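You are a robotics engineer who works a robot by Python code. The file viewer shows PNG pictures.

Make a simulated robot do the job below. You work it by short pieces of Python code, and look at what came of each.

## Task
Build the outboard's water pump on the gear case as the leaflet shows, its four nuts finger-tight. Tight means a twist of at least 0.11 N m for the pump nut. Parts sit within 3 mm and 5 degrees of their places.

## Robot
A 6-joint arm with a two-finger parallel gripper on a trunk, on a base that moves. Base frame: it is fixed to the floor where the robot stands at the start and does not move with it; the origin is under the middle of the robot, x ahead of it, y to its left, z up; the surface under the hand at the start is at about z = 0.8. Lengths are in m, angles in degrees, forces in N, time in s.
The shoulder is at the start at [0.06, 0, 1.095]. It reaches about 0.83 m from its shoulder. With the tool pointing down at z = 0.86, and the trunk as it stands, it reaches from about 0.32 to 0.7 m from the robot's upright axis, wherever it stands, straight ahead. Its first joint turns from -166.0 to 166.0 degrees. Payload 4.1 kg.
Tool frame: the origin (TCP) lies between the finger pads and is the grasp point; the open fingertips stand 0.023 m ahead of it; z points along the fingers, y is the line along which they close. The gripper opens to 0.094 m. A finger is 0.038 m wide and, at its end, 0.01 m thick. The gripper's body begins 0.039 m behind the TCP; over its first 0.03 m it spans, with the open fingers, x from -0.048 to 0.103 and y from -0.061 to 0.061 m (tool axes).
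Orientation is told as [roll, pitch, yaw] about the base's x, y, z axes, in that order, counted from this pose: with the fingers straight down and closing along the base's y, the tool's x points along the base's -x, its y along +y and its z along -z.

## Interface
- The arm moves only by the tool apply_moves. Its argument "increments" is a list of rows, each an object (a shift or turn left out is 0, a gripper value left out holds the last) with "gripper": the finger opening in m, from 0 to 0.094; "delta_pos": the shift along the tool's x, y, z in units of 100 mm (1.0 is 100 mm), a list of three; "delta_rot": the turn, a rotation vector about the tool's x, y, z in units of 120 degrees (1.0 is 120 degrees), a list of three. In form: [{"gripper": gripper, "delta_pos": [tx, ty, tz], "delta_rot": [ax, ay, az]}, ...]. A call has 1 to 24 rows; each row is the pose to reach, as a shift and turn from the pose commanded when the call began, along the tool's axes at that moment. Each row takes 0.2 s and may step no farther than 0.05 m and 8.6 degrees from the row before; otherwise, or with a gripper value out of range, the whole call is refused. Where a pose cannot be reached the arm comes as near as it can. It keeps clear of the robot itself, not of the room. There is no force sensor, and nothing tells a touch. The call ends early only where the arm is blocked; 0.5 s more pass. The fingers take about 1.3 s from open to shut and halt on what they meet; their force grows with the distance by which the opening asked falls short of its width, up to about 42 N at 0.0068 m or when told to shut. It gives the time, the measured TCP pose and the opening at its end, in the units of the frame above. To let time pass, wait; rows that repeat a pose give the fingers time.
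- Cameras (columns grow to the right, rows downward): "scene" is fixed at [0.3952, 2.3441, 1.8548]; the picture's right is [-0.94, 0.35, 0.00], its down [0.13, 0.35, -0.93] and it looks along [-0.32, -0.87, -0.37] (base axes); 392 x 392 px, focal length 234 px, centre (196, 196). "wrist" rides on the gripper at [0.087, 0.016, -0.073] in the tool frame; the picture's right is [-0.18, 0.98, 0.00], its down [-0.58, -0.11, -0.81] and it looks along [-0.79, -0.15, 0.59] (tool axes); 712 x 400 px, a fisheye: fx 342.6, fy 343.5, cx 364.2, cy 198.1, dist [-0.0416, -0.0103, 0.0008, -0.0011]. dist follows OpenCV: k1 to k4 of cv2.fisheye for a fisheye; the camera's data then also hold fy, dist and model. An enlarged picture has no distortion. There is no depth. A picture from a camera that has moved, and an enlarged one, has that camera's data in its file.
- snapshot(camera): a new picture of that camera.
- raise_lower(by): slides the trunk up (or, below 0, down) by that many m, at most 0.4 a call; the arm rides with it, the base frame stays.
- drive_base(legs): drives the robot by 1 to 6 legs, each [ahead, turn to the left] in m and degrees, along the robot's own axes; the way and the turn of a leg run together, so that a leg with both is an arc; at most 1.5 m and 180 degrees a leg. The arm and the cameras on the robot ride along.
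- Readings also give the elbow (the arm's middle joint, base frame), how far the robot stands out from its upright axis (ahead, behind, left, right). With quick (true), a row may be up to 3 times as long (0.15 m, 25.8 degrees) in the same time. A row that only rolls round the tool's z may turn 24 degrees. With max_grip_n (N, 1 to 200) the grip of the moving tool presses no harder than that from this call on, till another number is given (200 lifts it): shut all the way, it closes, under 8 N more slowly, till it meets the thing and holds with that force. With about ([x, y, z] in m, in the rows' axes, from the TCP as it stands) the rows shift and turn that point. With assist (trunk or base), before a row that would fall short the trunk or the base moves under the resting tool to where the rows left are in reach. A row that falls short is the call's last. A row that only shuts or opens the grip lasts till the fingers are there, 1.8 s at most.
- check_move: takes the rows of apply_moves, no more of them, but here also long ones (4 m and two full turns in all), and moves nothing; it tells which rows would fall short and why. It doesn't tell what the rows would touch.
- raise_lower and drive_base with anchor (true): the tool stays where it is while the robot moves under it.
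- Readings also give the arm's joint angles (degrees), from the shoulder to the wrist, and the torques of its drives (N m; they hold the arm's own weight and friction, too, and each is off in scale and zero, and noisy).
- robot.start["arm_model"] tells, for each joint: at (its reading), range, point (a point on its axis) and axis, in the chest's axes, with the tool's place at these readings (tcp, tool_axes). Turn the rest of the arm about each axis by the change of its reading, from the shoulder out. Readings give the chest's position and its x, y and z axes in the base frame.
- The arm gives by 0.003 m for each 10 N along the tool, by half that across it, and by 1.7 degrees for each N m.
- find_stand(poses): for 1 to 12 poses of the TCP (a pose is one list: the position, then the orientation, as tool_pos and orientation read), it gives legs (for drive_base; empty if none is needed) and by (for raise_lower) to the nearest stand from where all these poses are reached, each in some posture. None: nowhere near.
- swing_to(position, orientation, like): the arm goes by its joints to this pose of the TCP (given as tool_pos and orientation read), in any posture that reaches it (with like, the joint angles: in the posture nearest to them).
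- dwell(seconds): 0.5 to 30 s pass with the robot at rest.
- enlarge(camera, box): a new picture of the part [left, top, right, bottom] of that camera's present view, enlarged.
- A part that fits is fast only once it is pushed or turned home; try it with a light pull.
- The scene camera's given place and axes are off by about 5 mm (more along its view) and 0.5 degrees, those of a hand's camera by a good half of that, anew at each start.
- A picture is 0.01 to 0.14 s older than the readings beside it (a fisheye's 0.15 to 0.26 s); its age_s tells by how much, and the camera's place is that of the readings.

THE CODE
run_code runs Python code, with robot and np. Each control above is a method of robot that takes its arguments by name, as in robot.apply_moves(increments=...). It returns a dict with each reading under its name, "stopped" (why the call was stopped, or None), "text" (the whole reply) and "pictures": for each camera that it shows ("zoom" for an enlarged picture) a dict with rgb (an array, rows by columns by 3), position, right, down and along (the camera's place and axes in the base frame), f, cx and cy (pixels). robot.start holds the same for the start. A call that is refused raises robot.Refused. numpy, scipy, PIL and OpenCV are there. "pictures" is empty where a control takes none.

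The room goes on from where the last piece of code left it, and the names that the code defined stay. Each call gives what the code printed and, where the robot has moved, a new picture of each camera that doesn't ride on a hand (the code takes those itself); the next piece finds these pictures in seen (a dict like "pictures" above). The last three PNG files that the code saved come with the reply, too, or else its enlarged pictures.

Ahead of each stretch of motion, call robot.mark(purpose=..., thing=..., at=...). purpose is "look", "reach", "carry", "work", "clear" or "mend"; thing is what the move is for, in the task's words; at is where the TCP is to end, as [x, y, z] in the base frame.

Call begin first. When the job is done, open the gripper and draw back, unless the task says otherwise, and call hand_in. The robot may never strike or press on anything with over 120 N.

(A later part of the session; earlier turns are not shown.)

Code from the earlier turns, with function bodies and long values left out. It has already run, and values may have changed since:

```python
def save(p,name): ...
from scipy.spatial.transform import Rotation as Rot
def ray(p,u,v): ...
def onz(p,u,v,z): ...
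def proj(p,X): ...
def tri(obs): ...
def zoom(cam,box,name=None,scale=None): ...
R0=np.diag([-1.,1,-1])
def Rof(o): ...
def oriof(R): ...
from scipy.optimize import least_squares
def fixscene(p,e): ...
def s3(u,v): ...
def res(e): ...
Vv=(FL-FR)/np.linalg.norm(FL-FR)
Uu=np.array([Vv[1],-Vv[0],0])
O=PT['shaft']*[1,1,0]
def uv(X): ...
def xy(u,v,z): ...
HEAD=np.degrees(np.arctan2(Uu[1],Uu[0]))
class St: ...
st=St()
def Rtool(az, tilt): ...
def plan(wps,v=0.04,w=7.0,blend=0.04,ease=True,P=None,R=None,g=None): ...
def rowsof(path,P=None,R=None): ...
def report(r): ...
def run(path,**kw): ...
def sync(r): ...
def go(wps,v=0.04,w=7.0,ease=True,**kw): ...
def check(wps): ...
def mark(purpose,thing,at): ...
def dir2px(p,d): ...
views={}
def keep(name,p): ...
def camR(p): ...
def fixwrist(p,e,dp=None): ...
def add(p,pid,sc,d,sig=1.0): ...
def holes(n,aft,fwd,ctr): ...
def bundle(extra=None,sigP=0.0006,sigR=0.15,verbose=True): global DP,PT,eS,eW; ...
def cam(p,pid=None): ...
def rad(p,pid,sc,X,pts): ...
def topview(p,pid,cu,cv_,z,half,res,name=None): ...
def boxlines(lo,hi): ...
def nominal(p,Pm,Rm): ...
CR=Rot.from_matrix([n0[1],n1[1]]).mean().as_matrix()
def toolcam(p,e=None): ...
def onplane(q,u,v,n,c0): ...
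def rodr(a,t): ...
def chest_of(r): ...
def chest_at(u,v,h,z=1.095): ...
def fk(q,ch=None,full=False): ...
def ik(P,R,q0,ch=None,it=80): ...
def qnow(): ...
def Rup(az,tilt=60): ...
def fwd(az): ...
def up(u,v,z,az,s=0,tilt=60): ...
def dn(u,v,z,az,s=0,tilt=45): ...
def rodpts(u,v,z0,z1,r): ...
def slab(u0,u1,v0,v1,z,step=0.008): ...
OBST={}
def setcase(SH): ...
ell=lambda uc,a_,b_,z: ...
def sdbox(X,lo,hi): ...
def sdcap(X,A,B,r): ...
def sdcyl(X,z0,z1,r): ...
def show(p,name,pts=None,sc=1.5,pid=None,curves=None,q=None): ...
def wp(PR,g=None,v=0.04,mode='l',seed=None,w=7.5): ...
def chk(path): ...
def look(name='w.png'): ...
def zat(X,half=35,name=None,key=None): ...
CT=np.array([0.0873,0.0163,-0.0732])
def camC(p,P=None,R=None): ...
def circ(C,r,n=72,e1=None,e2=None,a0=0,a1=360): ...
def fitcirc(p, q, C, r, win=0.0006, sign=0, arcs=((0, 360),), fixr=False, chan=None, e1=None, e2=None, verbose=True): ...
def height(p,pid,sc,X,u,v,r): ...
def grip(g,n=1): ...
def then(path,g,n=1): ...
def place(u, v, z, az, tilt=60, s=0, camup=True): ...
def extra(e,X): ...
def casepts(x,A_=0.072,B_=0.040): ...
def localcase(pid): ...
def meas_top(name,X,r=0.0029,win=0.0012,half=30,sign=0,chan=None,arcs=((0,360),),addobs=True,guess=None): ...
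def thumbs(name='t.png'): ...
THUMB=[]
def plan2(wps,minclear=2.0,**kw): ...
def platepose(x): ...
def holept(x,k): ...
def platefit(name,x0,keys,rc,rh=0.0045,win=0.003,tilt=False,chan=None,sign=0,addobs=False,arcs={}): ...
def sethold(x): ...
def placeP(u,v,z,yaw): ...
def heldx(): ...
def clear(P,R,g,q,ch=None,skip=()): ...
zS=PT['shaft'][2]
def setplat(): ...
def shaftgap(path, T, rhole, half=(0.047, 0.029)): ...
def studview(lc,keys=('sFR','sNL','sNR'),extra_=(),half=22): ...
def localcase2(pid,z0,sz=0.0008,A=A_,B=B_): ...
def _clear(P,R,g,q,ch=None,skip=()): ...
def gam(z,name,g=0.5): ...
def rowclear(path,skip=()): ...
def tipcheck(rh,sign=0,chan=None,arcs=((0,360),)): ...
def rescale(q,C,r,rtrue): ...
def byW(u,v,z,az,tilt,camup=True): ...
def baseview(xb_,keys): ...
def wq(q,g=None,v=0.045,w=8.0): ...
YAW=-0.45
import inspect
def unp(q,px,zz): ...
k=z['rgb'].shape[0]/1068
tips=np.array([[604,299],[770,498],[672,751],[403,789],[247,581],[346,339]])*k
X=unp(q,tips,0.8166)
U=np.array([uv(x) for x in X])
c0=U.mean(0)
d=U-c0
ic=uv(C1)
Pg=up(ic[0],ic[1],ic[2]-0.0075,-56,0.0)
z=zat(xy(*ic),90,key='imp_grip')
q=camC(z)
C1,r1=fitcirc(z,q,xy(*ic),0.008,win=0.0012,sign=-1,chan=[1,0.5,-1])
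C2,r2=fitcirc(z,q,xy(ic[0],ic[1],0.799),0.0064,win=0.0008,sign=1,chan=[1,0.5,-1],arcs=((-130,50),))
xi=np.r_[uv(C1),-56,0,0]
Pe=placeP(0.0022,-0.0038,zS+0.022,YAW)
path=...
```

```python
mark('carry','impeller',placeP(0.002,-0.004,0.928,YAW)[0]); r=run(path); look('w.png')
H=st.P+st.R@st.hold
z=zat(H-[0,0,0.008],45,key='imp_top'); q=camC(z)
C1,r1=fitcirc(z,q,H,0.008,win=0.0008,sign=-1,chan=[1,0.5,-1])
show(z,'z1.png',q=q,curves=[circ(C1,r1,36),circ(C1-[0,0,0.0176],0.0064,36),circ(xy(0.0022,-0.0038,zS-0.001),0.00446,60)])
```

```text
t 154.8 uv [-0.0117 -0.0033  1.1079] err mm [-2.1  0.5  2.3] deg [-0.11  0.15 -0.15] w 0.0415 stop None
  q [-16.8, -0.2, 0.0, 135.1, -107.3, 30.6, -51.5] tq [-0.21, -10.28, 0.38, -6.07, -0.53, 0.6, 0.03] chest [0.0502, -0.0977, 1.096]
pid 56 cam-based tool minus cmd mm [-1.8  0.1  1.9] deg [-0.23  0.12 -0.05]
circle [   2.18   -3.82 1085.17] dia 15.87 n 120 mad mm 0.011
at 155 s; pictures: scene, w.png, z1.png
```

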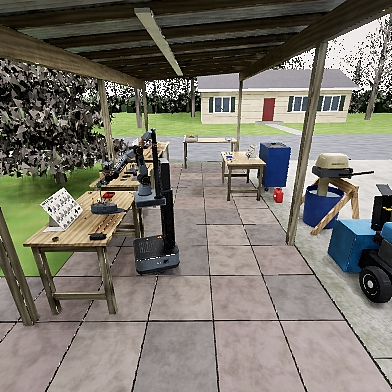

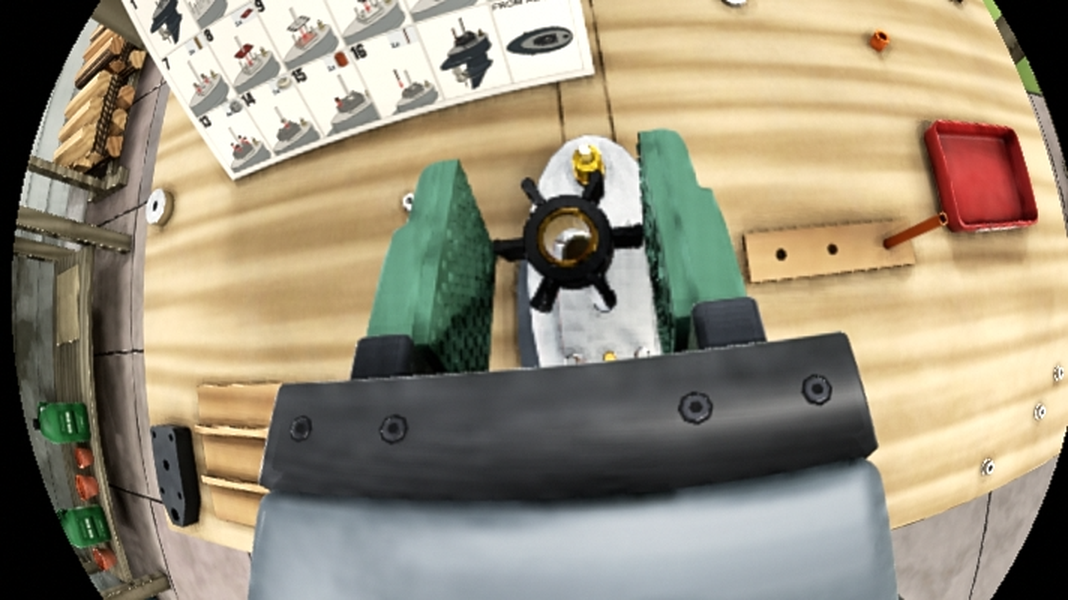

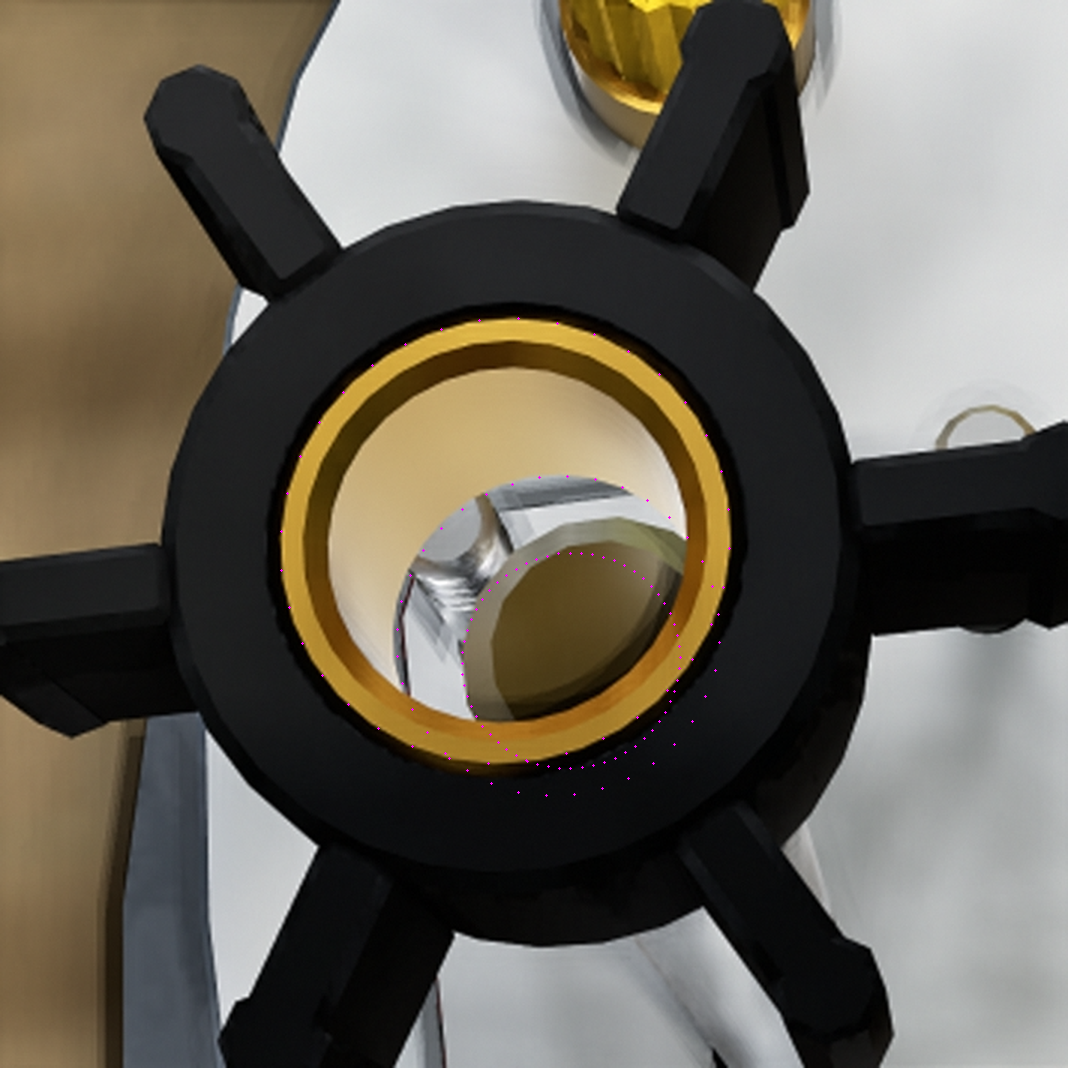

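```python
pts=np.array([[492,650],[495,620],[508,590],[525,570],[548,553],[578,543],[610,540],[640,547],[668,562],[497,685]])*712/1068
X=unp(q,pts,zS-0.001); U=np.array([uv(x) for x in X])
s=least_squares(lambda x:(np.hypot(U[:,0]-x[0],U[:,1]-x[1])-0.00446)*1e3,[0.002,-0.004]); print(s.x*1000,s.fun.round(2))
C2,r2=fitcirc(z,q,C1-[0,0,0.0176],0.0064,win=0.0005,arcs=((-30,100),),fixr=True)
```

```text
[ 2.5919 -5.0224] [-0.05 -0.    0.03  0.02  0.03 -0.03 -0.01 -0.03 -0.01 -0.01]
circle [   2.04   -4.12 1067.57] dia 12.8 n 32 mad mm 0.049
at 155 s; pictures: none, as the robot has not moved
```

```python
st.boxskip=('shaft','studs','dowA','dowF','stack','case')
path=plan2([wp(placeP(0.0025,-0.0048,zS+0.019,YAW),v=0.004),wp(placeP(0.0025,-0.0048,zS+0.002,YAW),v=0.007)],minclear=1.0)
r=run(path); look('w.png')
H=st.P+st.R@st.hold
z=zat(H-[0,0,0.004],45,key='imp_top'); q=camC(z)
C1,r1=fitcirc(z,q,H,0.008,win=0.0008,sign=-1,chan=[1,0.5,-1])
Cs,rs=meas_top('shaft',xy(0.0025,-0.0048,zS-0.001),r=0.00446,win=0.0012,half=40,addobs=False); THUMB.pop()
show(z,'z1.png',q=q,curves=[circ(C1,r1,36),circ(Cs,rs,60)])
```

```text
6 rows; end q [ -17.    3.  136. -115.   32.  -43.] range [ -17.    0.  135. -115.   31.  -50.] [ -17.    3.  136. -109.   32.  -43.]
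  clear [('tip', 'shaft', 12.2, 4), ('finger', 'shaft', 21.9, 5), ('block', 'shaft', 45.5, 5), ('body', 'shaft', 55.2, 5), ('bump', 'shaft', 55.7, 5)]
t 156.1 uv [-0.0091 -0.0035  1.0867] err mm [0.2 1.3 1.1] deg [-0.11  0.15 -0.15] w 0.0415 stop None
  q [-16.6, 2.6, 0.0, 136.2, -113.6, 31.8, -44.3] tq [0.17, -10.14, 0.05, -5.91, -0.22, 0.79, 0.02] chest [0.0501, -0.0975, 1.0961]
pid 57 cam-based tool minus cmd mm [0.2 0.9 0.6] deg [-0.21 -0.02 -0.04]
circle [   2.49   -4.82 1065.17] dia 15.86 n 120 mad mm 0.011
shaft [   2.09   -4.62 1062.17] dia 8.83 moved [-0.41  0.18]
at 156 s; pictures: scene, w.png, z1.png
```

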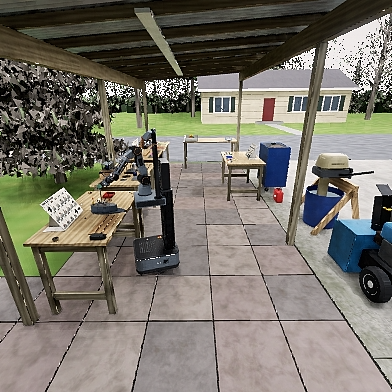

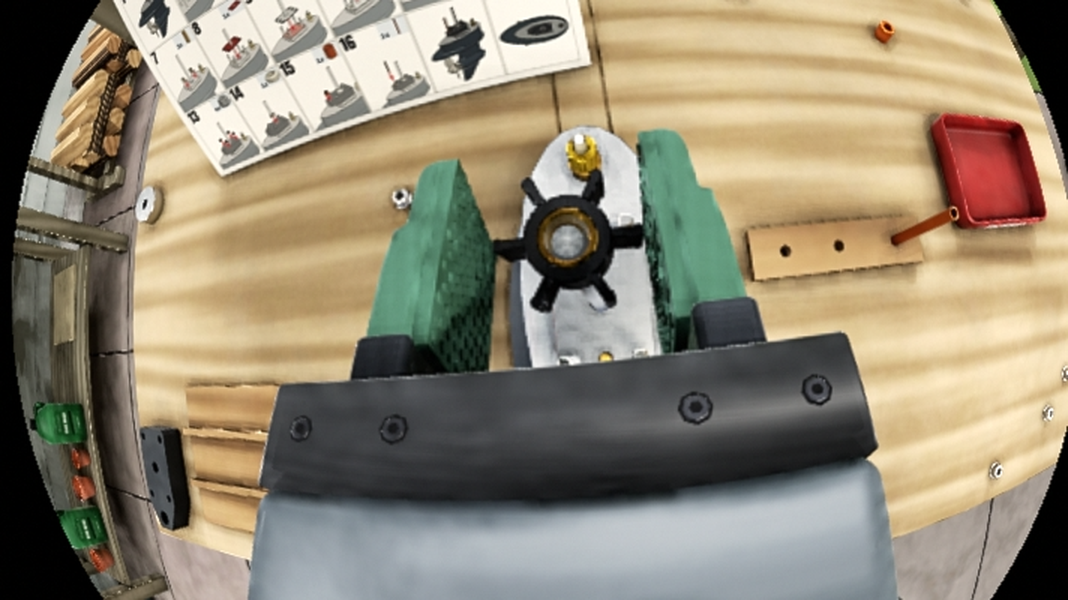

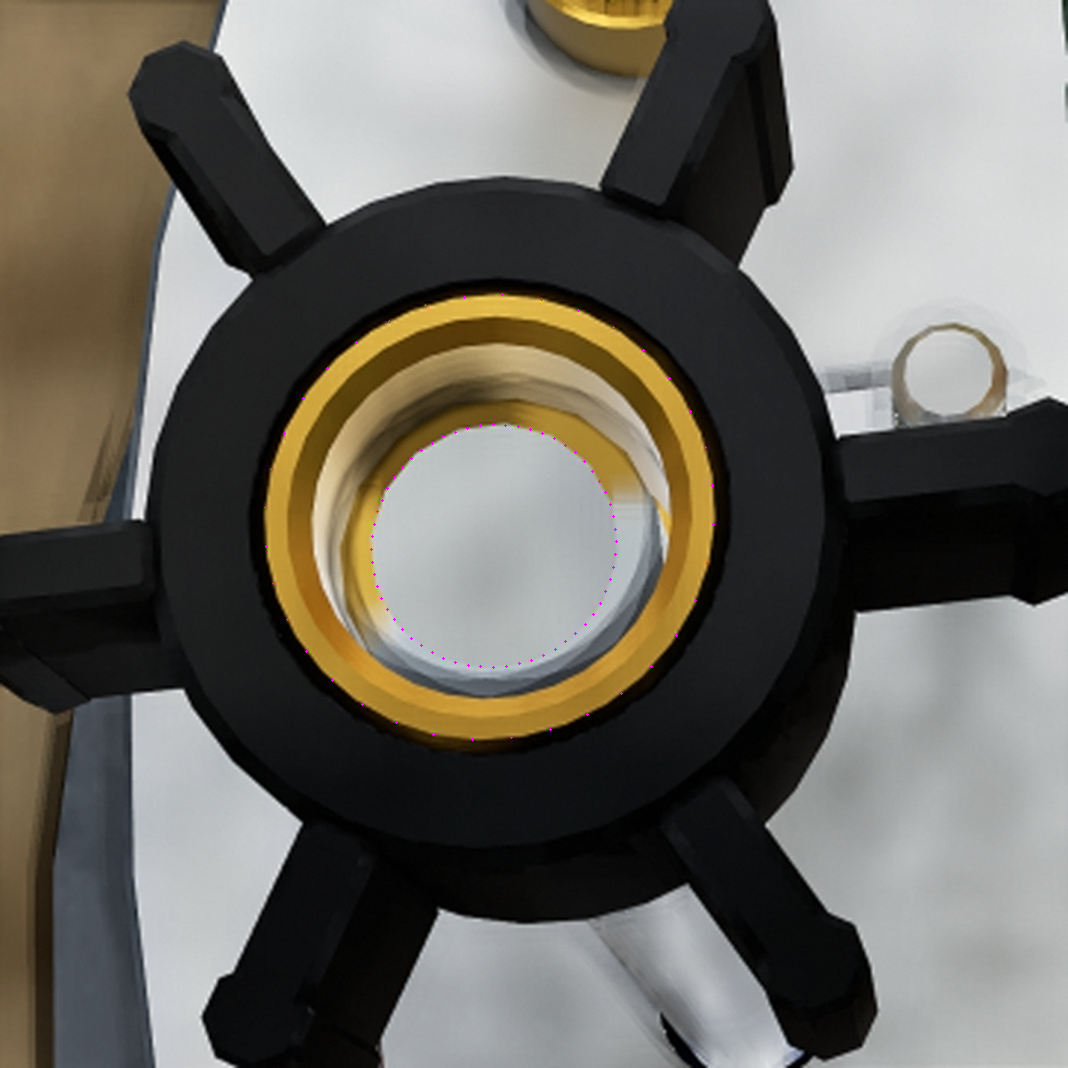

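```python
for zt in np.arange(0.932,0.920,-0.001):
    P,R=placeP(0.002,-0.0044,zt,YAW); q_,e=ik(P,R,np.array([-17,30,137,-140,50,-9.])); print(round(zt,3),clear(P,R,0.0415,q_)[0],clear(P,R,0.05,q_)[0])
```

```text
0.932 (4.1, 'finger', 'studs') (5.4, 'finger', 'studs')
0.931 (3.3, 'finger', 'studs') (4.7, 'finger', 'studs')
0.93 (2.4, 'finger', 'studs') (3.9, 'finger', 'studs')
0.929 (1.6, 'finger', 'studs') (3.3, 'finger', 'studs')
0.928 (0.7, 'finger', 'studs') (2.6, 'finger', 'studs')
0.927 (-0.1, 'finger', 'studs') (2.0, 'finger', 'studs')
0.926 (-1.0, 'finger', 'studs') (1.5, 'finger', 'studs')
0.925 (-1.8, 'finger', 'studs') (1.1, 'finger', 'studs')
0.924 (-2.7, 'finger', 'studs') (0.8, 'finger', 'studs')
0.923 (-3.5, 'finger', 'studs') (0.6, 'finger', 'studs')
0.922 (-3.7, 'finger', 'studs') (0.6, 'finger', 'studs')
0.921 (-3.7, 'finger', 'studs') (0.6, 'finger', 'studs')
0.92 (-3.7, 'finger', 'studs') (0.6, 'finger', 'studs')
at 156 s; pictures: none, as the robot has not moved
```

```python
Pe=placeP(0.002,-0.0044,0.930,YAW)
path=plan2([wp(placeP(0.0021,-0.0046,zS-0.01,YAW),v=0.015),wp(placeP(0.002,-0.0044,0.945,YAW),v=0.03),wp(Pe,v=0.01)],minclear=1.0)
r=run(path); look('w.png'); zoom('scene',[96,194,116,214],'s0.png')
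```

```text
8 rows; end q [ -17.   28.  137. -140.   48.  -11.] range [ -17.    4.  137. -140.   32.  -42.] [ -17.   28.  138. -116.   48.  -11.]
  clear [('finger', 'studs', 2.3, 7), ('block', 'studs', 9.0, 7), ('camera', 'shaft', 10.8, 7), ('tip', 'studs', 12.1, 6), ('tip', 'shaft', 12.2, 0)]
t 158.0 uv [-0.0092 -0.0031  0.9521] err mm [0.6 1.3 1.6] deg [-0.11  0.15 -0.25] w 0.0415 stop None
  q [-16.7, 27.4, 0.0, 137.3, -139.2, 47.8, -11.6] tq [-0.57, -13.46, 0.22, -3.84, -0.06, 1.08, -0.09] chest [0.0503, -0.0977, 1.096]
pid 58 cam-based tool minus cmd mm [0.  0.6 2.9] deg [-0.18  0.1  -0.1 ]
at 158 s; pictures: scene, w.png, s0.png
```

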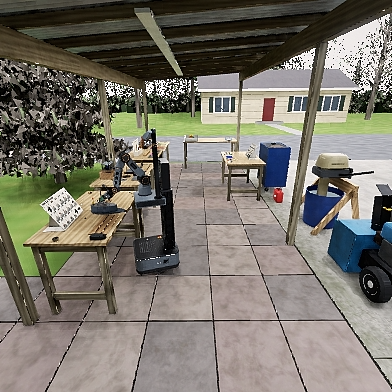

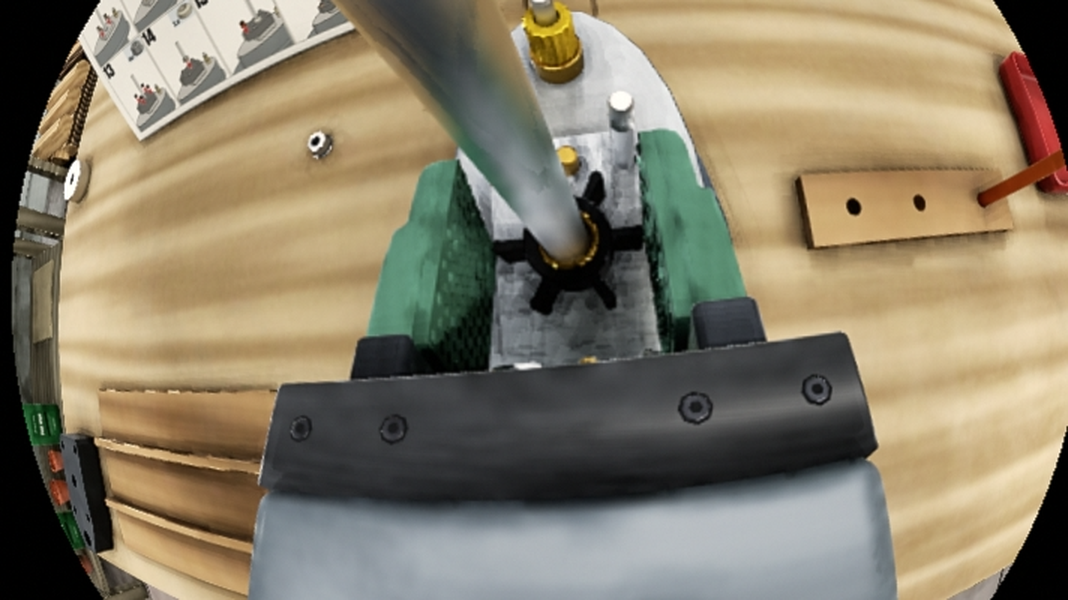

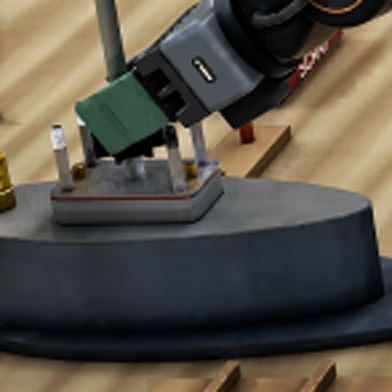

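```python
mark('clear','impeller',st.P-0.05*st.R[:,2]+[0,0,0.01]); r=run(grip(0.064)); look('w.png'); zoom('scene',[96,194,116,214],'s0.png')
z=zat(xy(0.002,-0.0044,0.9115),75,key='imp_in'); q=camC(z)
show(z,'z1.png',q=q,curves=[circ(xy(0.002,-0.0044,0.9115),0.021,72),circ(xy(0.002,-0.0044,0.9115),0.008,36),np.array([xy(0.002,-0.0044,0.9115)+t*fwd(a+YAW) for a in range(30,360,60) for t in np.arange(0.012,0.021,0.001)])])
```

```text
t 159.0 uv [-0.0103 -0.0038  0.9509] err mm [-0.6  0.6  0.4] deg [-0.11  0.15 -0.15] w 0.0637 stop None
  q [-16.7, 27.4, 0.0, 137.4, -139.2, 47.9, -11.5] tq [-0.38, -13.37, 0.2, -3.51, -0.15, 1.05, 0.01] chest [0.0503, -0.0977, 1.096]
pid 59 cam-based tool minus cmd mm [-1.   0.3  1.7] deg [-0.21 -0.   -0.07]
at 159 s; pictures: scene, w.png, s0.png, z1.png
```

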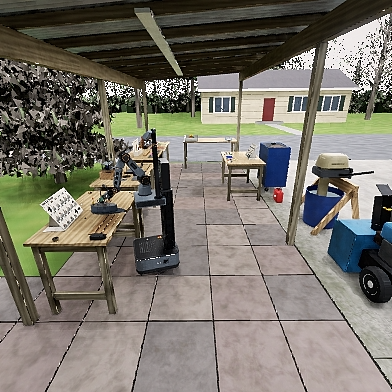

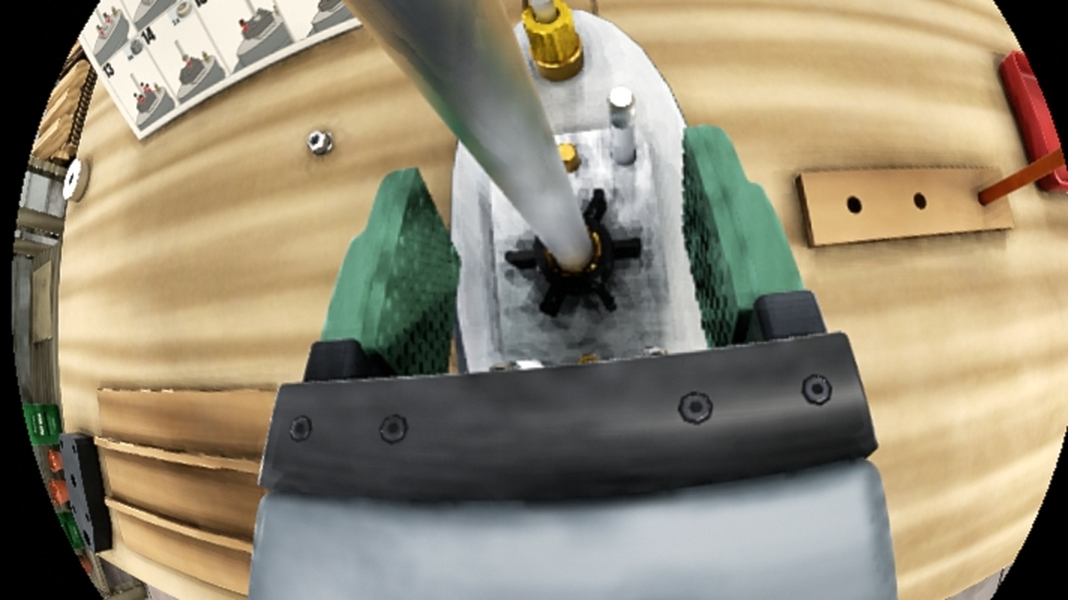

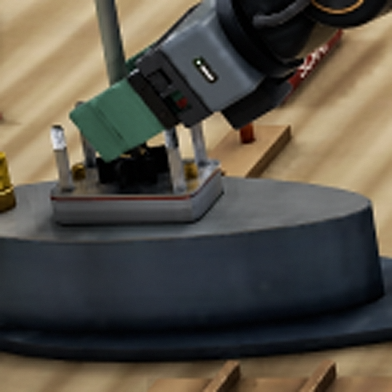

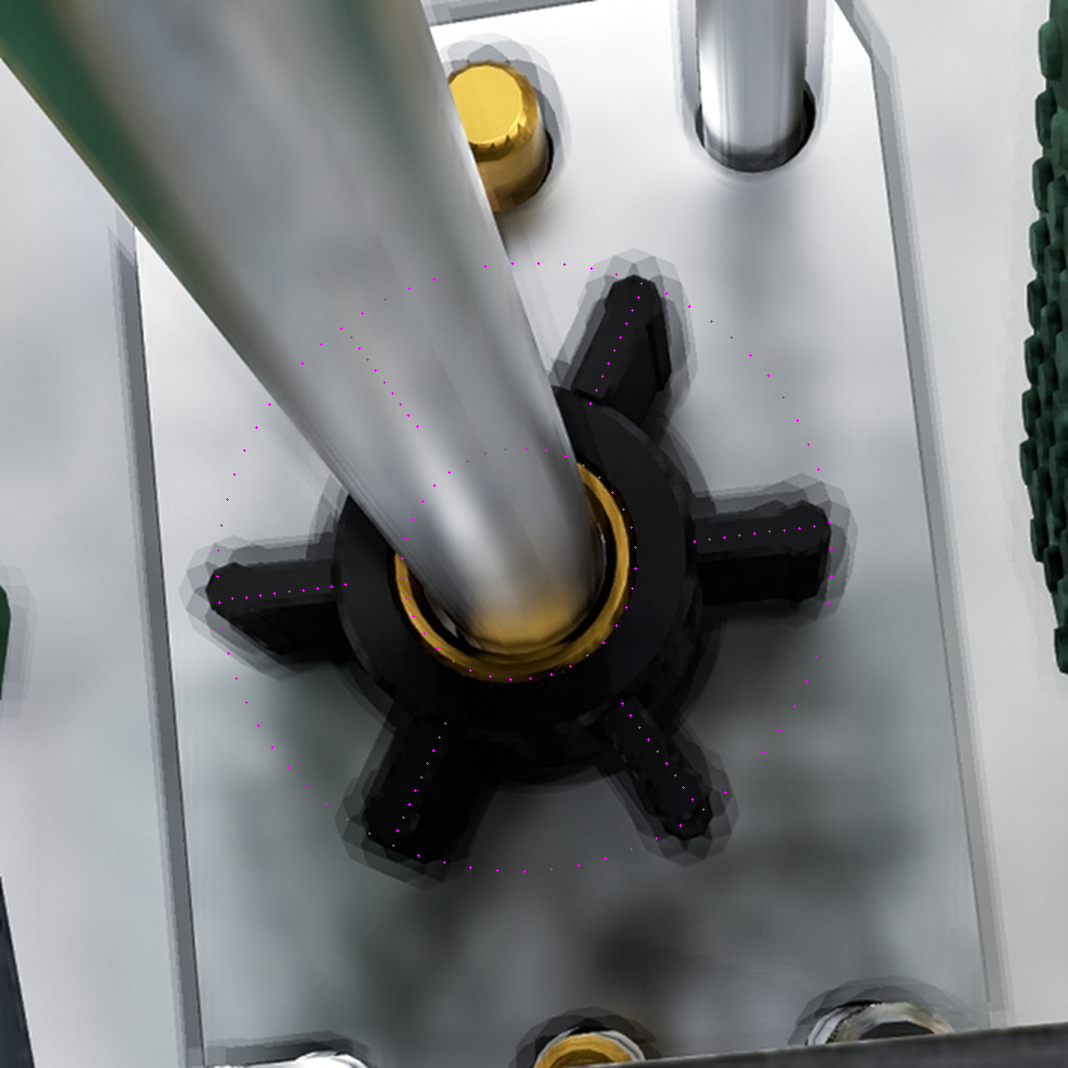

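```python
st.box=None
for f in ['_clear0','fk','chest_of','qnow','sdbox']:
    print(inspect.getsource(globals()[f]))
print(st.chest, O, Uu, Vv)
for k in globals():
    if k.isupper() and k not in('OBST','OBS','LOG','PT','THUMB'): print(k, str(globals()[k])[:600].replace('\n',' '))
print(st.last['text'])
```

```text
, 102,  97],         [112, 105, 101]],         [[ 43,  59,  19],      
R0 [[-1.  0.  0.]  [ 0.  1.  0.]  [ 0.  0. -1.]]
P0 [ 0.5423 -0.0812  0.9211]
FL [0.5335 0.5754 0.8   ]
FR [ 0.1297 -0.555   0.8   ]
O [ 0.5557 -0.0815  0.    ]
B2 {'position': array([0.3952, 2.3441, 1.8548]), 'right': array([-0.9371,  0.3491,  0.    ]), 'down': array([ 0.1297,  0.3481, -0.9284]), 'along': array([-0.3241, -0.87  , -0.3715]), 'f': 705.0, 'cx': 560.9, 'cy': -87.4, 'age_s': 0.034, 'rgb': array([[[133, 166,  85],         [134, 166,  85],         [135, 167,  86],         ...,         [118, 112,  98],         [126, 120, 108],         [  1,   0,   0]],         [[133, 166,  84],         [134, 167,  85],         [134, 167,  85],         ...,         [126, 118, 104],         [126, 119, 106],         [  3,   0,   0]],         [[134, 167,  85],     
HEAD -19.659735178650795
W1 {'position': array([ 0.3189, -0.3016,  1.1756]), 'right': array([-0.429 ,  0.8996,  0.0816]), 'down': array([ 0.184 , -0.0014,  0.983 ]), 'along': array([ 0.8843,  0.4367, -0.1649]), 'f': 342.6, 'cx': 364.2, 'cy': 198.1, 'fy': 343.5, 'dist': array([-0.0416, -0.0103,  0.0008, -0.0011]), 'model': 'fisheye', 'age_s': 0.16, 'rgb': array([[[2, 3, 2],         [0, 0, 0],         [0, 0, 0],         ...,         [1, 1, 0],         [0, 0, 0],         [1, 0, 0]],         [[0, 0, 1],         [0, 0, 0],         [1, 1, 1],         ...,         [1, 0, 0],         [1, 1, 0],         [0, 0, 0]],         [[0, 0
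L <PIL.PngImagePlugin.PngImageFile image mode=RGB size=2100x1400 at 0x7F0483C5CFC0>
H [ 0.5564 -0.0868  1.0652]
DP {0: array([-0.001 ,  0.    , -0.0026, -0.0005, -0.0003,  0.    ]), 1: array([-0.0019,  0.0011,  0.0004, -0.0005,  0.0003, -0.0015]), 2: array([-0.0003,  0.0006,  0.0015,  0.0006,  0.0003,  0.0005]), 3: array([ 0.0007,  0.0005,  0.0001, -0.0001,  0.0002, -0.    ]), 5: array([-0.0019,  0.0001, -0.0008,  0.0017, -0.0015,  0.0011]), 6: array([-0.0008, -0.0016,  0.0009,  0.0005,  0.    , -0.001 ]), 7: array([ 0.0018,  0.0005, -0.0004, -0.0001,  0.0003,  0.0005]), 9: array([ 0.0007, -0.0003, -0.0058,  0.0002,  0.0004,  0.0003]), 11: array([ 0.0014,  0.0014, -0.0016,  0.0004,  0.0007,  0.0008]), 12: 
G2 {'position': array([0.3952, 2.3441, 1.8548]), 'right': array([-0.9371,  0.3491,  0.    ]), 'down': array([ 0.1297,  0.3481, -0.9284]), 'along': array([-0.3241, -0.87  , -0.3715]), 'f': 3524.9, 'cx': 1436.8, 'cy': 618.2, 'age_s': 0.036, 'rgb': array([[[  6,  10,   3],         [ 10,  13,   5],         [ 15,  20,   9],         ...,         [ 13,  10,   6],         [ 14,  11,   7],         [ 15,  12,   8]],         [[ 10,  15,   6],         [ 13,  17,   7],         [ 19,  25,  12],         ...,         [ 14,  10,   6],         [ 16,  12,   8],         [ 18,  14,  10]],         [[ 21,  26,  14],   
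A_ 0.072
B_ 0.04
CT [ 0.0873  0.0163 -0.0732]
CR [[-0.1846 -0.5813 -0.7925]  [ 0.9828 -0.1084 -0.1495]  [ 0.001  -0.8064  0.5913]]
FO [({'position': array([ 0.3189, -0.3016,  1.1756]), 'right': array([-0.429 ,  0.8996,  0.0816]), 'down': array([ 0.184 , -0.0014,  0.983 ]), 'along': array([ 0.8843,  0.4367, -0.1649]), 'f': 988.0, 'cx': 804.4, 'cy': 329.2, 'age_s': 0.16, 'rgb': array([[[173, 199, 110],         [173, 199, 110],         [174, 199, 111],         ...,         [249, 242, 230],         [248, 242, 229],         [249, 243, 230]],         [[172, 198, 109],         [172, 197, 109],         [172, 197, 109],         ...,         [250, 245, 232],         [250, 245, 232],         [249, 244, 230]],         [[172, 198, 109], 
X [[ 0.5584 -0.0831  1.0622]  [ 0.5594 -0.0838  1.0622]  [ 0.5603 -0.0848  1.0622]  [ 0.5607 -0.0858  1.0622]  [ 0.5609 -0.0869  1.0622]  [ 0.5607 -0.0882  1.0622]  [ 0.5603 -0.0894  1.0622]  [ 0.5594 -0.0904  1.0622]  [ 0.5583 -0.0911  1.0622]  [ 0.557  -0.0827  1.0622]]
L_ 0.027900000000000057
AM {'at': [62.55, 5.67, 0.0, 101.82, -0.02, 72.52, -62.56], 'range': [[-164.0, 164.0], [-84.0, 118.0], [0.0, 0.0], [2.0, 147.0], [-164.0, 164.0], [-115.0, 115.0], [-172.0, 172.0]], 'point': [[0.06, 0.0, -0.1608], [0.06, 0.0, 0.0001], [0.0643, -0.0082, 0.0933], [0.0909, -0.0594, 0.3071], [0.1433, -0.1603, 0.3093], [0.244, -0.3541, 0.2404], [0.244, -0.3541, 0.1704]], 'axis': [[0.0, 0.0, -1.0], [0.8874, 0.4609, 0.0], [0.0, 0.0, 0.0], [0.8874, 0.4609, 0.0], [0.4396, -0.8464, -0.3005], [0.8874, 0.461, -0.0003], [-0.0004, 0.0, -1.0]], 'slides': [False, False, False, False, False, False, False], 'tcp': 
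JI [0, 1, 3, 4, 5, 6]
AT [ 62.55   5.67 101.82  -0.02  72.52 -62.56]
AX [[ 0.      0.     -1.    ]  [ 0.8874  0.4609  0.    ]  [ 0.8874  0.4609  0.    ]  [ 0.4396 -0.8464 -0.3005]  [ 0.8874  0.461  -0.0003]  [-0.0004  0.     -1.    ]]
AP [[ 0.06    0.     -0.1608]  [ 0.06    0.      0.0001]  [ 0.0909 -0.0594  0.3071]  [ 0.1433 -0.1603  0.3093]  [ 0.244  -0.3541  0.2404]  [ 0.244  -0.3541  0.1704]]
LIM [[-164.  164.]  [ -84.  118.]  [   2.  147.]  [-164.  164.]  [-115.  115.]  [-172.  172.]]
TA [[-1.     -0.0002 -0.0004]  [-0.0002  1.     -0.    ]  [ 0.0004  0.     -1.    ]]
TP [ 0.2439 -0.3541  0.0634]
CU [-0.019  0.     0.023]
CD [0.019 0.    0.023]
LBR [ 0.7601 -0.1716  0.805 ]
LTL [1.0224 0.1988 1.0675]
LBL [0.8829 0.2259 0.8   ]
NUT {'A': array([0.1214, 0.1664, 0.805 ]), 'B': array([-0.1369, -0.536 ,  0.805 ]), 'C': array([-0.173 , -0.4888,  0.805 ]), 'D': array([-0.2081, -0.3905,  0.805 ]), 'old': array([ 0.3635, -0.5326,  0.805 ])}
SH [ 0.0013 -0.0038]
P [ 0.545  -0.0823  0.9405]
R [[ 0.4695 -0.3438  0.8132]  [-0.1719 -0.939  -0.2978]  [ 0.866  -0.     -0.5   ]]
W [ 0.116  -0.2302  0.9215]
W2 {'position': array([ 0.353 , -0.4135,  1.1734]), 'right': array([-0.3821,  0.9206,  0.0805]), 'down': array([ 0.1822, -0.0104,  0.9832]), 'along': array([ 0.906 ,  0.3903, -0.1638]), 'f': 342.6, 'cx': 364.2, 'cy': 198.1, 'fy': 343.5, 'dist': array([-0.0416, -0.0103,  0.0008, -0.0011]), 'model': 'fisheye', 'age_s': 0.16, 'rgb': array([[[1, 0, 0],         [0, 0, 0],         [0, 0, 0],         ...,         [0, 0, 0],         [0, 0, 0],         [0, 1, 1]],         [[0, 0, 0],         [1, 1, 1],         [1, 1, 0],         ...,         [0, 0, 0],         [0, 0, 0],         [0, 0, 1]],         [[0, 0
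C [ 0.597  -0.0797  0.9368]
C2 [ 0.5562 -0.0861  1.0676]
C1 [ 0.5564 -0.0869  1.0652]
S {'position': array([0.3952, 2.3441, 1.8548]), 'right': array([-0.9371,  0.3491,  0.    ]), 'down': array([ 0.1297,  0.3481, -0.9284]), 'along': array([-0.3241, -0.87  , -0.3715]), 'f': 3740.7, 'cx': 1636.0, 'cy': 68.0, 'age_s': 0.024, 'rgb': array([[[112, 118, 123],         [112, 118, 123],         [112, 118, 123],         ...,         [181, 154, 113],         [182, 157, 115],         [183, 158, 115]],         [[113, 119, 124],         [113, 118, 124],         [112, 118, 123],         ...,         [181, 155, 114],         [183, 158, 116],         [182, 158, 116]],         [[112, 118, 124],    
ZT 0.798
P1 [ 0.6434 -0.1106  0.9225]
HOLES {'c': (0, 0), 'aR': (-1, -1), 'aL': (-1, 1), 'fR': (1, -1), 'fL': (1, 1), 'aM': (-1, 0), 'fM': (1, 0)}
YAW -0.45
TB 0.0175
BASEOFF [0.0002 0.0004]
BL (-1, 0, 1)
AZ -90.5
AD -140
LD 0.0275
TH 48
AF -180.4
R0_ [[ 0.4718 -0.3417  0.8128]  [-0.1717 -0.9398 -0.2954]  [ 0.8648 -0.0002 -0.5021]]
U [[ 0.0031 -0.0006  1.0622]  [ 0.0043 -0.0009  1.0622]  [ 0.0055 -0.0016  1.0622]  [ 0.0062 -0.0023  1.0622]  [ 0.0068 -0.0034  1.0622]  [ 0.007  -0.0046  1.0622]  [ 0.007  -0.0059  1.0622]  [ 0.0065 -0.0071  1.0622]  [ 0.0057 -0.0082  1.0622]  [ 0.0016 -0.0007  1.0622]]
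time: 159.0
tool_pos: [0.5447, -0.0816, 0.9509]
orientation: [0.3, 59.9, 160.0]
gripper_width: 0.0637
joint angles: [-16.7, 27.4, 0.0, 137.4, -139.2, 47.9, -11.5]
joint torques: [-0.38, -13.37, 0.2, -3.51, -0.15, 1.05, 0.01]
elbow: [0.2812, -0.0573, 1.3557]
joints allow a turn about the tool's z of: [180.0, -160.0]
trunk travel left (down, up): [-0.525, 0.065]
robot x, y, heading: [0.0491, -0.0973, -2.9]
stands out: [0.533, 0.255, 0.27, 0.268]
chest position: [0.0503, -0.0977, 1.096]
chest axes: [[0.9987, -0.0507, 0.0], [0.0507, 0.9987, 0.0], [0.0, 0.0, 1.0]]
at 159 s; pictures: none, as the robot has not moved
```

```python
def chestat(u,v,head,z=1.096):
    return xy(u,v,z),Rot.from_euler('z',HEAD+head,degrees=True).as_matrix()
print(uv(st.chest[0]), np.degrees(np.arctan2(st.chest[1][1,0],st.chest[1][0,0]))-HEAD)
STUD={k:uv(v)[:2] for k,v in casepts([0.002,-0.0042,0.937,YAW]).items() if k[0]=='s' and k!='shaft'}
def handclear(P,R,g,A):
    X=A[:,:3]; T=(X-P)@R; Ta=T.copy(); Ta[:,1]=abs(Ta[:,1]); h=g/2; Tc=(T-CT)@CR
    D={'tip':sdbox(Ta,(-.019,h,.001),(.019,h+.01,.023)),'finger':sdbox(Ta,(-.019,h,-.026),(.019,h+.0132,.001)),'block':sdbox(Ta,(-.02,h,-.039),(.02,h+.0155,-.026)),
       'body':sdbox(T,(-.026,-.047,-.08),(.026,.047,-.039)),'bump':sdbox(T,(-.048,-.021,-.079),(-.025,.021,-.039)),'flange':sdcyl(T,-.1,-.08,.038),'wrist':np.minimum(sdcyl(T,-.177,-.1,.046),sdcap(T,(0,0,-.177),(0,0,-.177),.056)),
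       'camera':np.minimum(sdbox(Tc,(-.014,-.014,-.026),(.014,.014,.002)),sdcap(T,(.03,.006,-.095),(.085,.015,-.08),.006))}
    return min((round(float((d-A[:,3]).min())*1000,1),k) for k,d in D.items())
def obsfor(k):
    A=list(OBST['shaft'])+list(OBST['rod'])
    for kk,s in STUD.items():
        if kk!=k: A+=[(*xy(s[0]+0.005*np.cos(t),s[1]+0.005*np.sin(t),zz),0.003) for t in np.arange(0,6.28,0.8) for zz in(0.930,0.935)]
    return np.array(A)
azs=np.arange(-180,180,10)
print('az      ',' '.join(f'{a:4d}' for a in azs))
for k in STUD:
    A=obsfor(k)
    for cu,tl in [(1,45),(1,50),(1,55),(1,60),(0,30),(0,40)]:
        print(k,'up' if cu else 'dn',tl,' '.join(f"{handclear(*(up(*STUD[k],0.9305,a,0,tl) if cu else dn(*STUD[k],0.9305,a,0,tl)),0.021,A)[0]:4.0f}" for a in azs))
```

```text
[-0.4705 -0.1852  1.096 ] 16.75355275458032
az       -180 -170 -160 -150 -140 -130 -120 -110 -100  -90  -80  -70  -60  -50  -40  -30  -20  -10    0   10   20   30   40   50   60   70   80   90  100  110  120  130  140  150  160  170
sNR up 45  -22  -24  -26  -26  -26  -24  -22  -19  -16  -12   -7   -1    6   10    9    9    4    1    3    6    8   10    8    5    2    1    5    3    6    8    6   -1   -7  -12  -16  -20
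sNR up 50  -17  -20  -21  -22  -21  -20  -17  -14  -10   -6   -1    6   11   10    8    9    5    3    5    8   10   12   10    8    5    3    5    9    8    7    8    5   -1   -6  -10  -14
sNR up 55  -12  -14  -16  -16  -16  -14  -12  -10   -6   -1    5   10   10    8    7    8    6    5    8   11   11   12   13   10    7    5    6    9   12   11    8    7    5   -2   -7  -10
sNR up 60  -12  -11  -12  -13  -12  -11  -11   -6   -0    4    9    9    8    6    5    6    7    8   11   11   12   14   15   13   10    8    7    9   12   12   11   10    5    3   -1   -6
sNR dn 30  -22  -20  -18  -18  -18  -20  -22  -24  -22  -18  -15  -13  -11   -6    0    6    3   -0   -3   -0    2    7    2   -1   -4   -0    3    6   -0   -6  -11  -13  -15  -18  -22  -24
sNR dn 40  -25  -26  -25  -25  -25  -26  -25  -23  -19  -15  -11   -7   -0    7    9    7    4    0    0    3    6   10    6    3    0    0    5    7    9    6   -1   -7  -11  -16  -20  -24
sNL up 45  -22  -19  -16  -12   -7   -1    6   10    9    8    5    1    2    5    7   10    8    5    2    1    4    3    5    8    6   -1   -7  -11  -15  -19  -22  -24  -25  -26  -25  -24
sNL up 50  -17  -14  -10   -6   -1    5   11   10   10    9    5    3    5    8   10   11   10    8    5    3    5    8    8    7    8    6   -1   -6  -10  -14  -17  -19  -21  -21  -21  -19
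sNL up 55  -12  -10   -7   -2    5   10   11   10   11    9    5    5    7   10   12   12   11   10    7    5    5    7    7    8    8    7    6   -1   -6  -10  -12  -14  -16  -16  -16  -14
sNL up 60  -12   -6   -1    3    8   10   11   12   12    9    7    7   10   13   15   13   12   11   10    7    7    6    5    6    8   10    6    3   -1   -6  -12  -11  -12  -12  -12  -11
sNL dn 30  -22  -24  -22  -18  -15  -13  -11   -6   -0    6    2   -0   -4   -1    2    7    2   -1   -4   -1    2    5    0   -6  -11  -13  -15  -18  -22  -24  -22  -20  -19  -18  -18  -20
sNL dn 40  -25  -23  -20  -15  -11   -7   -1    6    8    7    5    0   -0    3    5    9    6    3    0   -0    4    7    8    7   -0   -6  -11  -15  -19  -23  -25  -26  -25  -25  -25  -26
sFR up 45    4    2    5    4    6    9    6   -1   -7  -12  -16  -20  -23  -25  -26  -26  -26  -25  -23  -20  -16  -12   -8   -2    6   12   10   10    6    2    3    6    9   10    9    7
sFR up 50    6    4    6    9    9    8    9    6   -1   -6  -11  -15  -18  -20  -22  -22  -22  -20  -18  -15  -11   -6   -2    5   12   12   11   10    6    4    6    9   11   11   11    9
sFR up 55    9    6    7    7    7    8    9    8    5   -2   -7  -10  -13  -15  -17  -17  -17  -15  -13  -11   -8   -2    4   11   12   12   13   10    7    6    8   12   14   12   11   11
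sFR up 60   12    9    8    6    5    6    8   10    6    4   -1   -6  -11  -12  -13  -13  -13  -12  -11   -6   -2    4   10   12   12   13   13   10    8    9   11   14   15   13   12   11
sFR dn 30   -2    0    4    6    1   -6  -11  -12  -14  -16  -21  -24  -22  -19  -17  -17  -17  -19  -21  -24  -21  -17  -14  -12  -11   -6    0    7    4    1   -3    0    3    8    3    1
sFR dn 40    2    1    5    8   10    7   -0   -7  -11  -16  -20  -24  -26  -26  -26  -26  -26  -25  -26  -24  -20  -16  -12   -7   -1    6   10    8    6    1    1    4    7   10    7    4
sFL up 45    4    7    9   10    8    6    2    2    5    4    7    9    4   -3   -8  -13  -17  -20  -23  -25  -26  -26  -26  -24  -22  -19  -15  -11   -6    0    8   11   10    9    4    2
sFL up 50    7    9   11   12   10    8    5    4    7   10    8    8    9    4   -3   -7  -12  -15  -18  -21  -22  -22  -21  -20  -17  -14  -10   -5    0    7   12   10    8    9    5    4
sFL up 55    9   11   11   12   13   11    8    6    7   10   12   11    8    7    3   -3   -8  -11  -13  -15  -17  -17  -16  -14  -12  -10   -6   -0    6   12   10    8    7    8    6    6
sFL up 60   12   11   12   13   16   14   10    8    8   10   13   12   12    9    5    3   -2   -7  -12  -12  -13  -13  -12  -11  -10   -5    0    6   10   10    8    6    5    6    8    9
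sFL dn 30   -2    1    4    6    2   -0   -3    2    4    5   -1   -7  -12  -12  -14  -18  -22  -23  -21  -19  -17  -17  -18  -20  -22  -24  -20  -16  -13  -12  -10   -5    2    6    3   -1
sFL dn 40    2    5    7    9    6    4    0    2    6    8   10    5   -2   -8  -12  -16  -21  -25  -26  -25  -26  -26  -25  -26  -25  -23  -19  -15  -10   -6    1    8    9    8    4    0
at 159 s; pictures: none, as the robot has not moved
```

```python
def tryik(PR,ch,seed=(40,50,100,-120,50,-10)):
    q,e=ik(*PR,np.array(seed,float),ch,200); return f"{q.round(0)} {e*1000:.1f}"
for (bu,bv,bh) in [(-0.455,0.13,87),(-0.44,0.13,84),(-0.44,0.16,85)]:
    ch=chestat(bu,bv,bh); print('stand',bu,bv,bh)
    for az in (-10,0,10,20): print('  cup az',az,tryik(up(0.197,0.551,0.809,az),ch),tryik(up(0.197,0.551,0.85,az),ch))
    for z_ in (1.1,0.95,0.907): print('  place',z_,tryik(up(0.002,-0.004,z_,-53),ch,(90,30,130,-120,50,-10)))
    print('  hous',tryik(up(-0.133,0.525,0.815,-1.3),ch))
print(robot.find_stand(poses=[list(P)+list(Rot.from_matrix(R@R0.T).as_euler('xyz',degrees=True)) for P,R in [up(0.197,0.551,0.809,10),up(0.002,-0.004,0.907,-53),up(-0.133,0.525,0.815,-1.3)]])['text'])
zoom('scene',[10,170,200,330],'s.png',2.5)
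```

```text
stand -0.455 0.13 87
  cup az -10 [ 48.  91.  28. -76.  42. -79.] 0.0 [ 48.  82.  38. -77.  42. -77.] 0.0
  cup az 0 [ 50.  83.  44. -92.  31. -67.] 0.0 [ 50.  76.  50. -91.  31. -69.] 0.0
  cup az 10 [  53.   79.   52. -112.   23.  -54.] 0.0 [  53.   73.   57. -109.   22.  -57.] 0.0
  cup az 20 [  55.   77.   57. -142.   16.  -31.] 0.0 [  55.   71.   61. -138.   15.  -35.] 0.0
  place 1.1 [ 97.   8. 122. -91.  36. -64.] 0.0
  place 0.95 [  97.   28.  126. -121.   43.  -26.] 0.0
  place 0.907 [  97.   36.  124. -126.   47.  -19.] 0.0
  hous [  22.   53.  116. -107.   56.  -12.] 0.0
stand -0.44 0.13 84
  cup az -10 [ 44.  84.  41. -83.  42. -69.] 0.0 [ 44.  78.  47. -82.  42. -70.] 0.0
  cup az 0 [ 46.  79.  52. -98.  32. -59.] 0.0 [ 46.  73.  57. -96.  32. -62.] 0.0
  cup az 10 [  49.   76.   59. -118.   25.  -46.] 0.0 [  49.   70.   64. -115.   24.  -50.] 0.0
  cup az 20 [  51.   74.   63. -146.   20.  -26.] 0.0 [  51.   68.   67. -142.   18.  -30.] 0.0
  place 1.1 [ 95.   5. 125. -92.  36. -62.] 0.0
  place 0.95 [  95.   27.  129. -123.   44.  -23.] 0.0
  place 0.907 [  95.   34.  128. -128.   48.  -16.] 0.0
  hous [  16.   53.  117. -105.   57.  -11.] 0.0
stand -0.44 0.16 85
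  cup az -10 [ 48.  79.  51. -90.  40. -61.] 0.0 [ 48.  73.  56. -89.  40. -63.] 0.0
  cup az 0 [  50.   75.   60. -107.   32.  -51.] 0.0 [  50.   69.   64. -104.   31.  -54.] 0.0
  cup az 10 [  52.   73.   66. -128.   25.  -37.] 0.0 [  52.   67.   70. -125.   24.  -41.] 0.0
  cup az 20 [  55.   72.   69. -156.   21.  -18.] 0.0 [  55.   66.   72. -153.   20.  -20.] 0.0
  place 1.1 [100.   6. 124. -96.  32. -62.] 0.0
  place 0.95 [ 100.   27.  128. -128.   42.  -23.] 0.0
  place 0.907 [ 100.   35.  126. -133.   46.  -16.] 0.0
  hous [  19.   51.  122. -109.   58.   -7.] 0.0
legs: [[0.0, 68.2], [0.4039, 0.0], [0.0, -68.2]]
by: 0.0
at 159 s; pictures: scene, s.png
```

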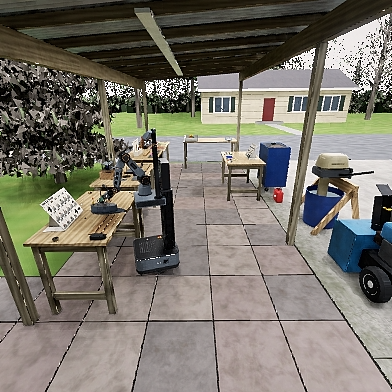

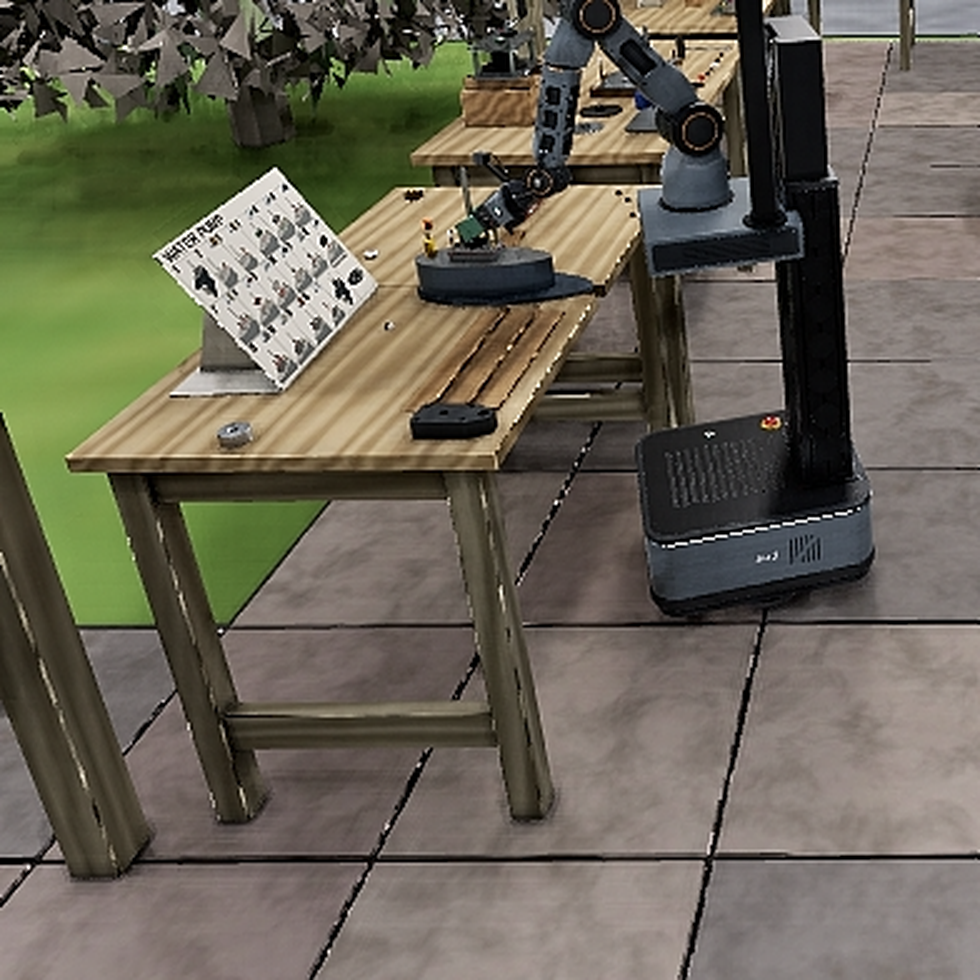

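```python
back=up(-0.046,-0.004,0.965,-2,0)
path=plan2([wp((st.P-0.02*st.R[:,2]+[0,0,0.008],st.R),v=0.02),wp(back,v=0.025)],minclear=3); chk(path)
mark('clear','impeller',back[0]); r=run(path)
precup=up(0.197,0.551,0.847,0,0)
mark('reach','cup',precup[0])
r=robot.drive_base(legs=[[0,68],[0.345,0]]); print(r['text'])
st.chest=chest_of(r); sync(r); st.last=r; setplat(); print(uv(st.chest[0]), np.degrees(np.arctan2(st.chest[1][1,0],st.chest[1][0,0]))-HEAD)
look('w.png')
```

```text
5 rows; end q [ -23.   16.  145. -127.   47.  -18.] range [ -23.   16.  138. -139.   47.  -18.] [ -17.   27.  145. -127.   48.  -11.]
  clear [('finger', 'studs', 10.0, 0), ('tip', 'studs', 12.3, 1), ('camera', 'shaft', 15.4, 0), ('block', 'studs', 17.5, 0), ('bump', 'studs', 25.7, 0)]
every row is in reach
t 160.4 uv [-0.0574 -0.003   0.9947] err mm [-1.   0.6  1.7] deg [-0.08 -0.07  0.27] w 0.0637 stop None
  q [-23.0, 15.0, 0.0, 145.3, -127.6, 46.5, -18.0] tq [-0.7, -10.52, 0.33, -4.0, -0.23, 1.11, 0.03] chest [0.0501, -0.0977, 1.096]
time: 165.9
tool_pos: [0.3355, 0.6494, 0.9938]
orientation: [0.1, 60.2, -133.2]
gripper_width: 0.0637
joint angles: [-23.0, 15.1, 0.0, 145.3, -127.6, 46.6, -17.9]
joint torques: [-0.34, -10.87, 0.13, -3.66, -0.3, 1.01, 0.02]
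elbow: [0.2234, 0.3897, 1.3869]
trunk travel left (down, up): [-0.525, 0.065]
robot x, y, heading: [0.196, 0.2213, 65.4]
stands out: [0.489, 0.259, 0.27, 0.268]
chest position: [0.1962, 0.2194, 1.0953]
chest axes: [[0.419, 0.908, -0.0002], [-0.908, 0.419, -0.0001], [0.0, 0.0002, 1.0]]
[-0.4398  0.1624  1.0953] 84.88859627062484
pid 60 cam-based tool minus cmd mm [ 0.1 -1.  -0.3] deg [-0.11  0.06 -0.08]
at 166 s; pictures: scene, w.png
```

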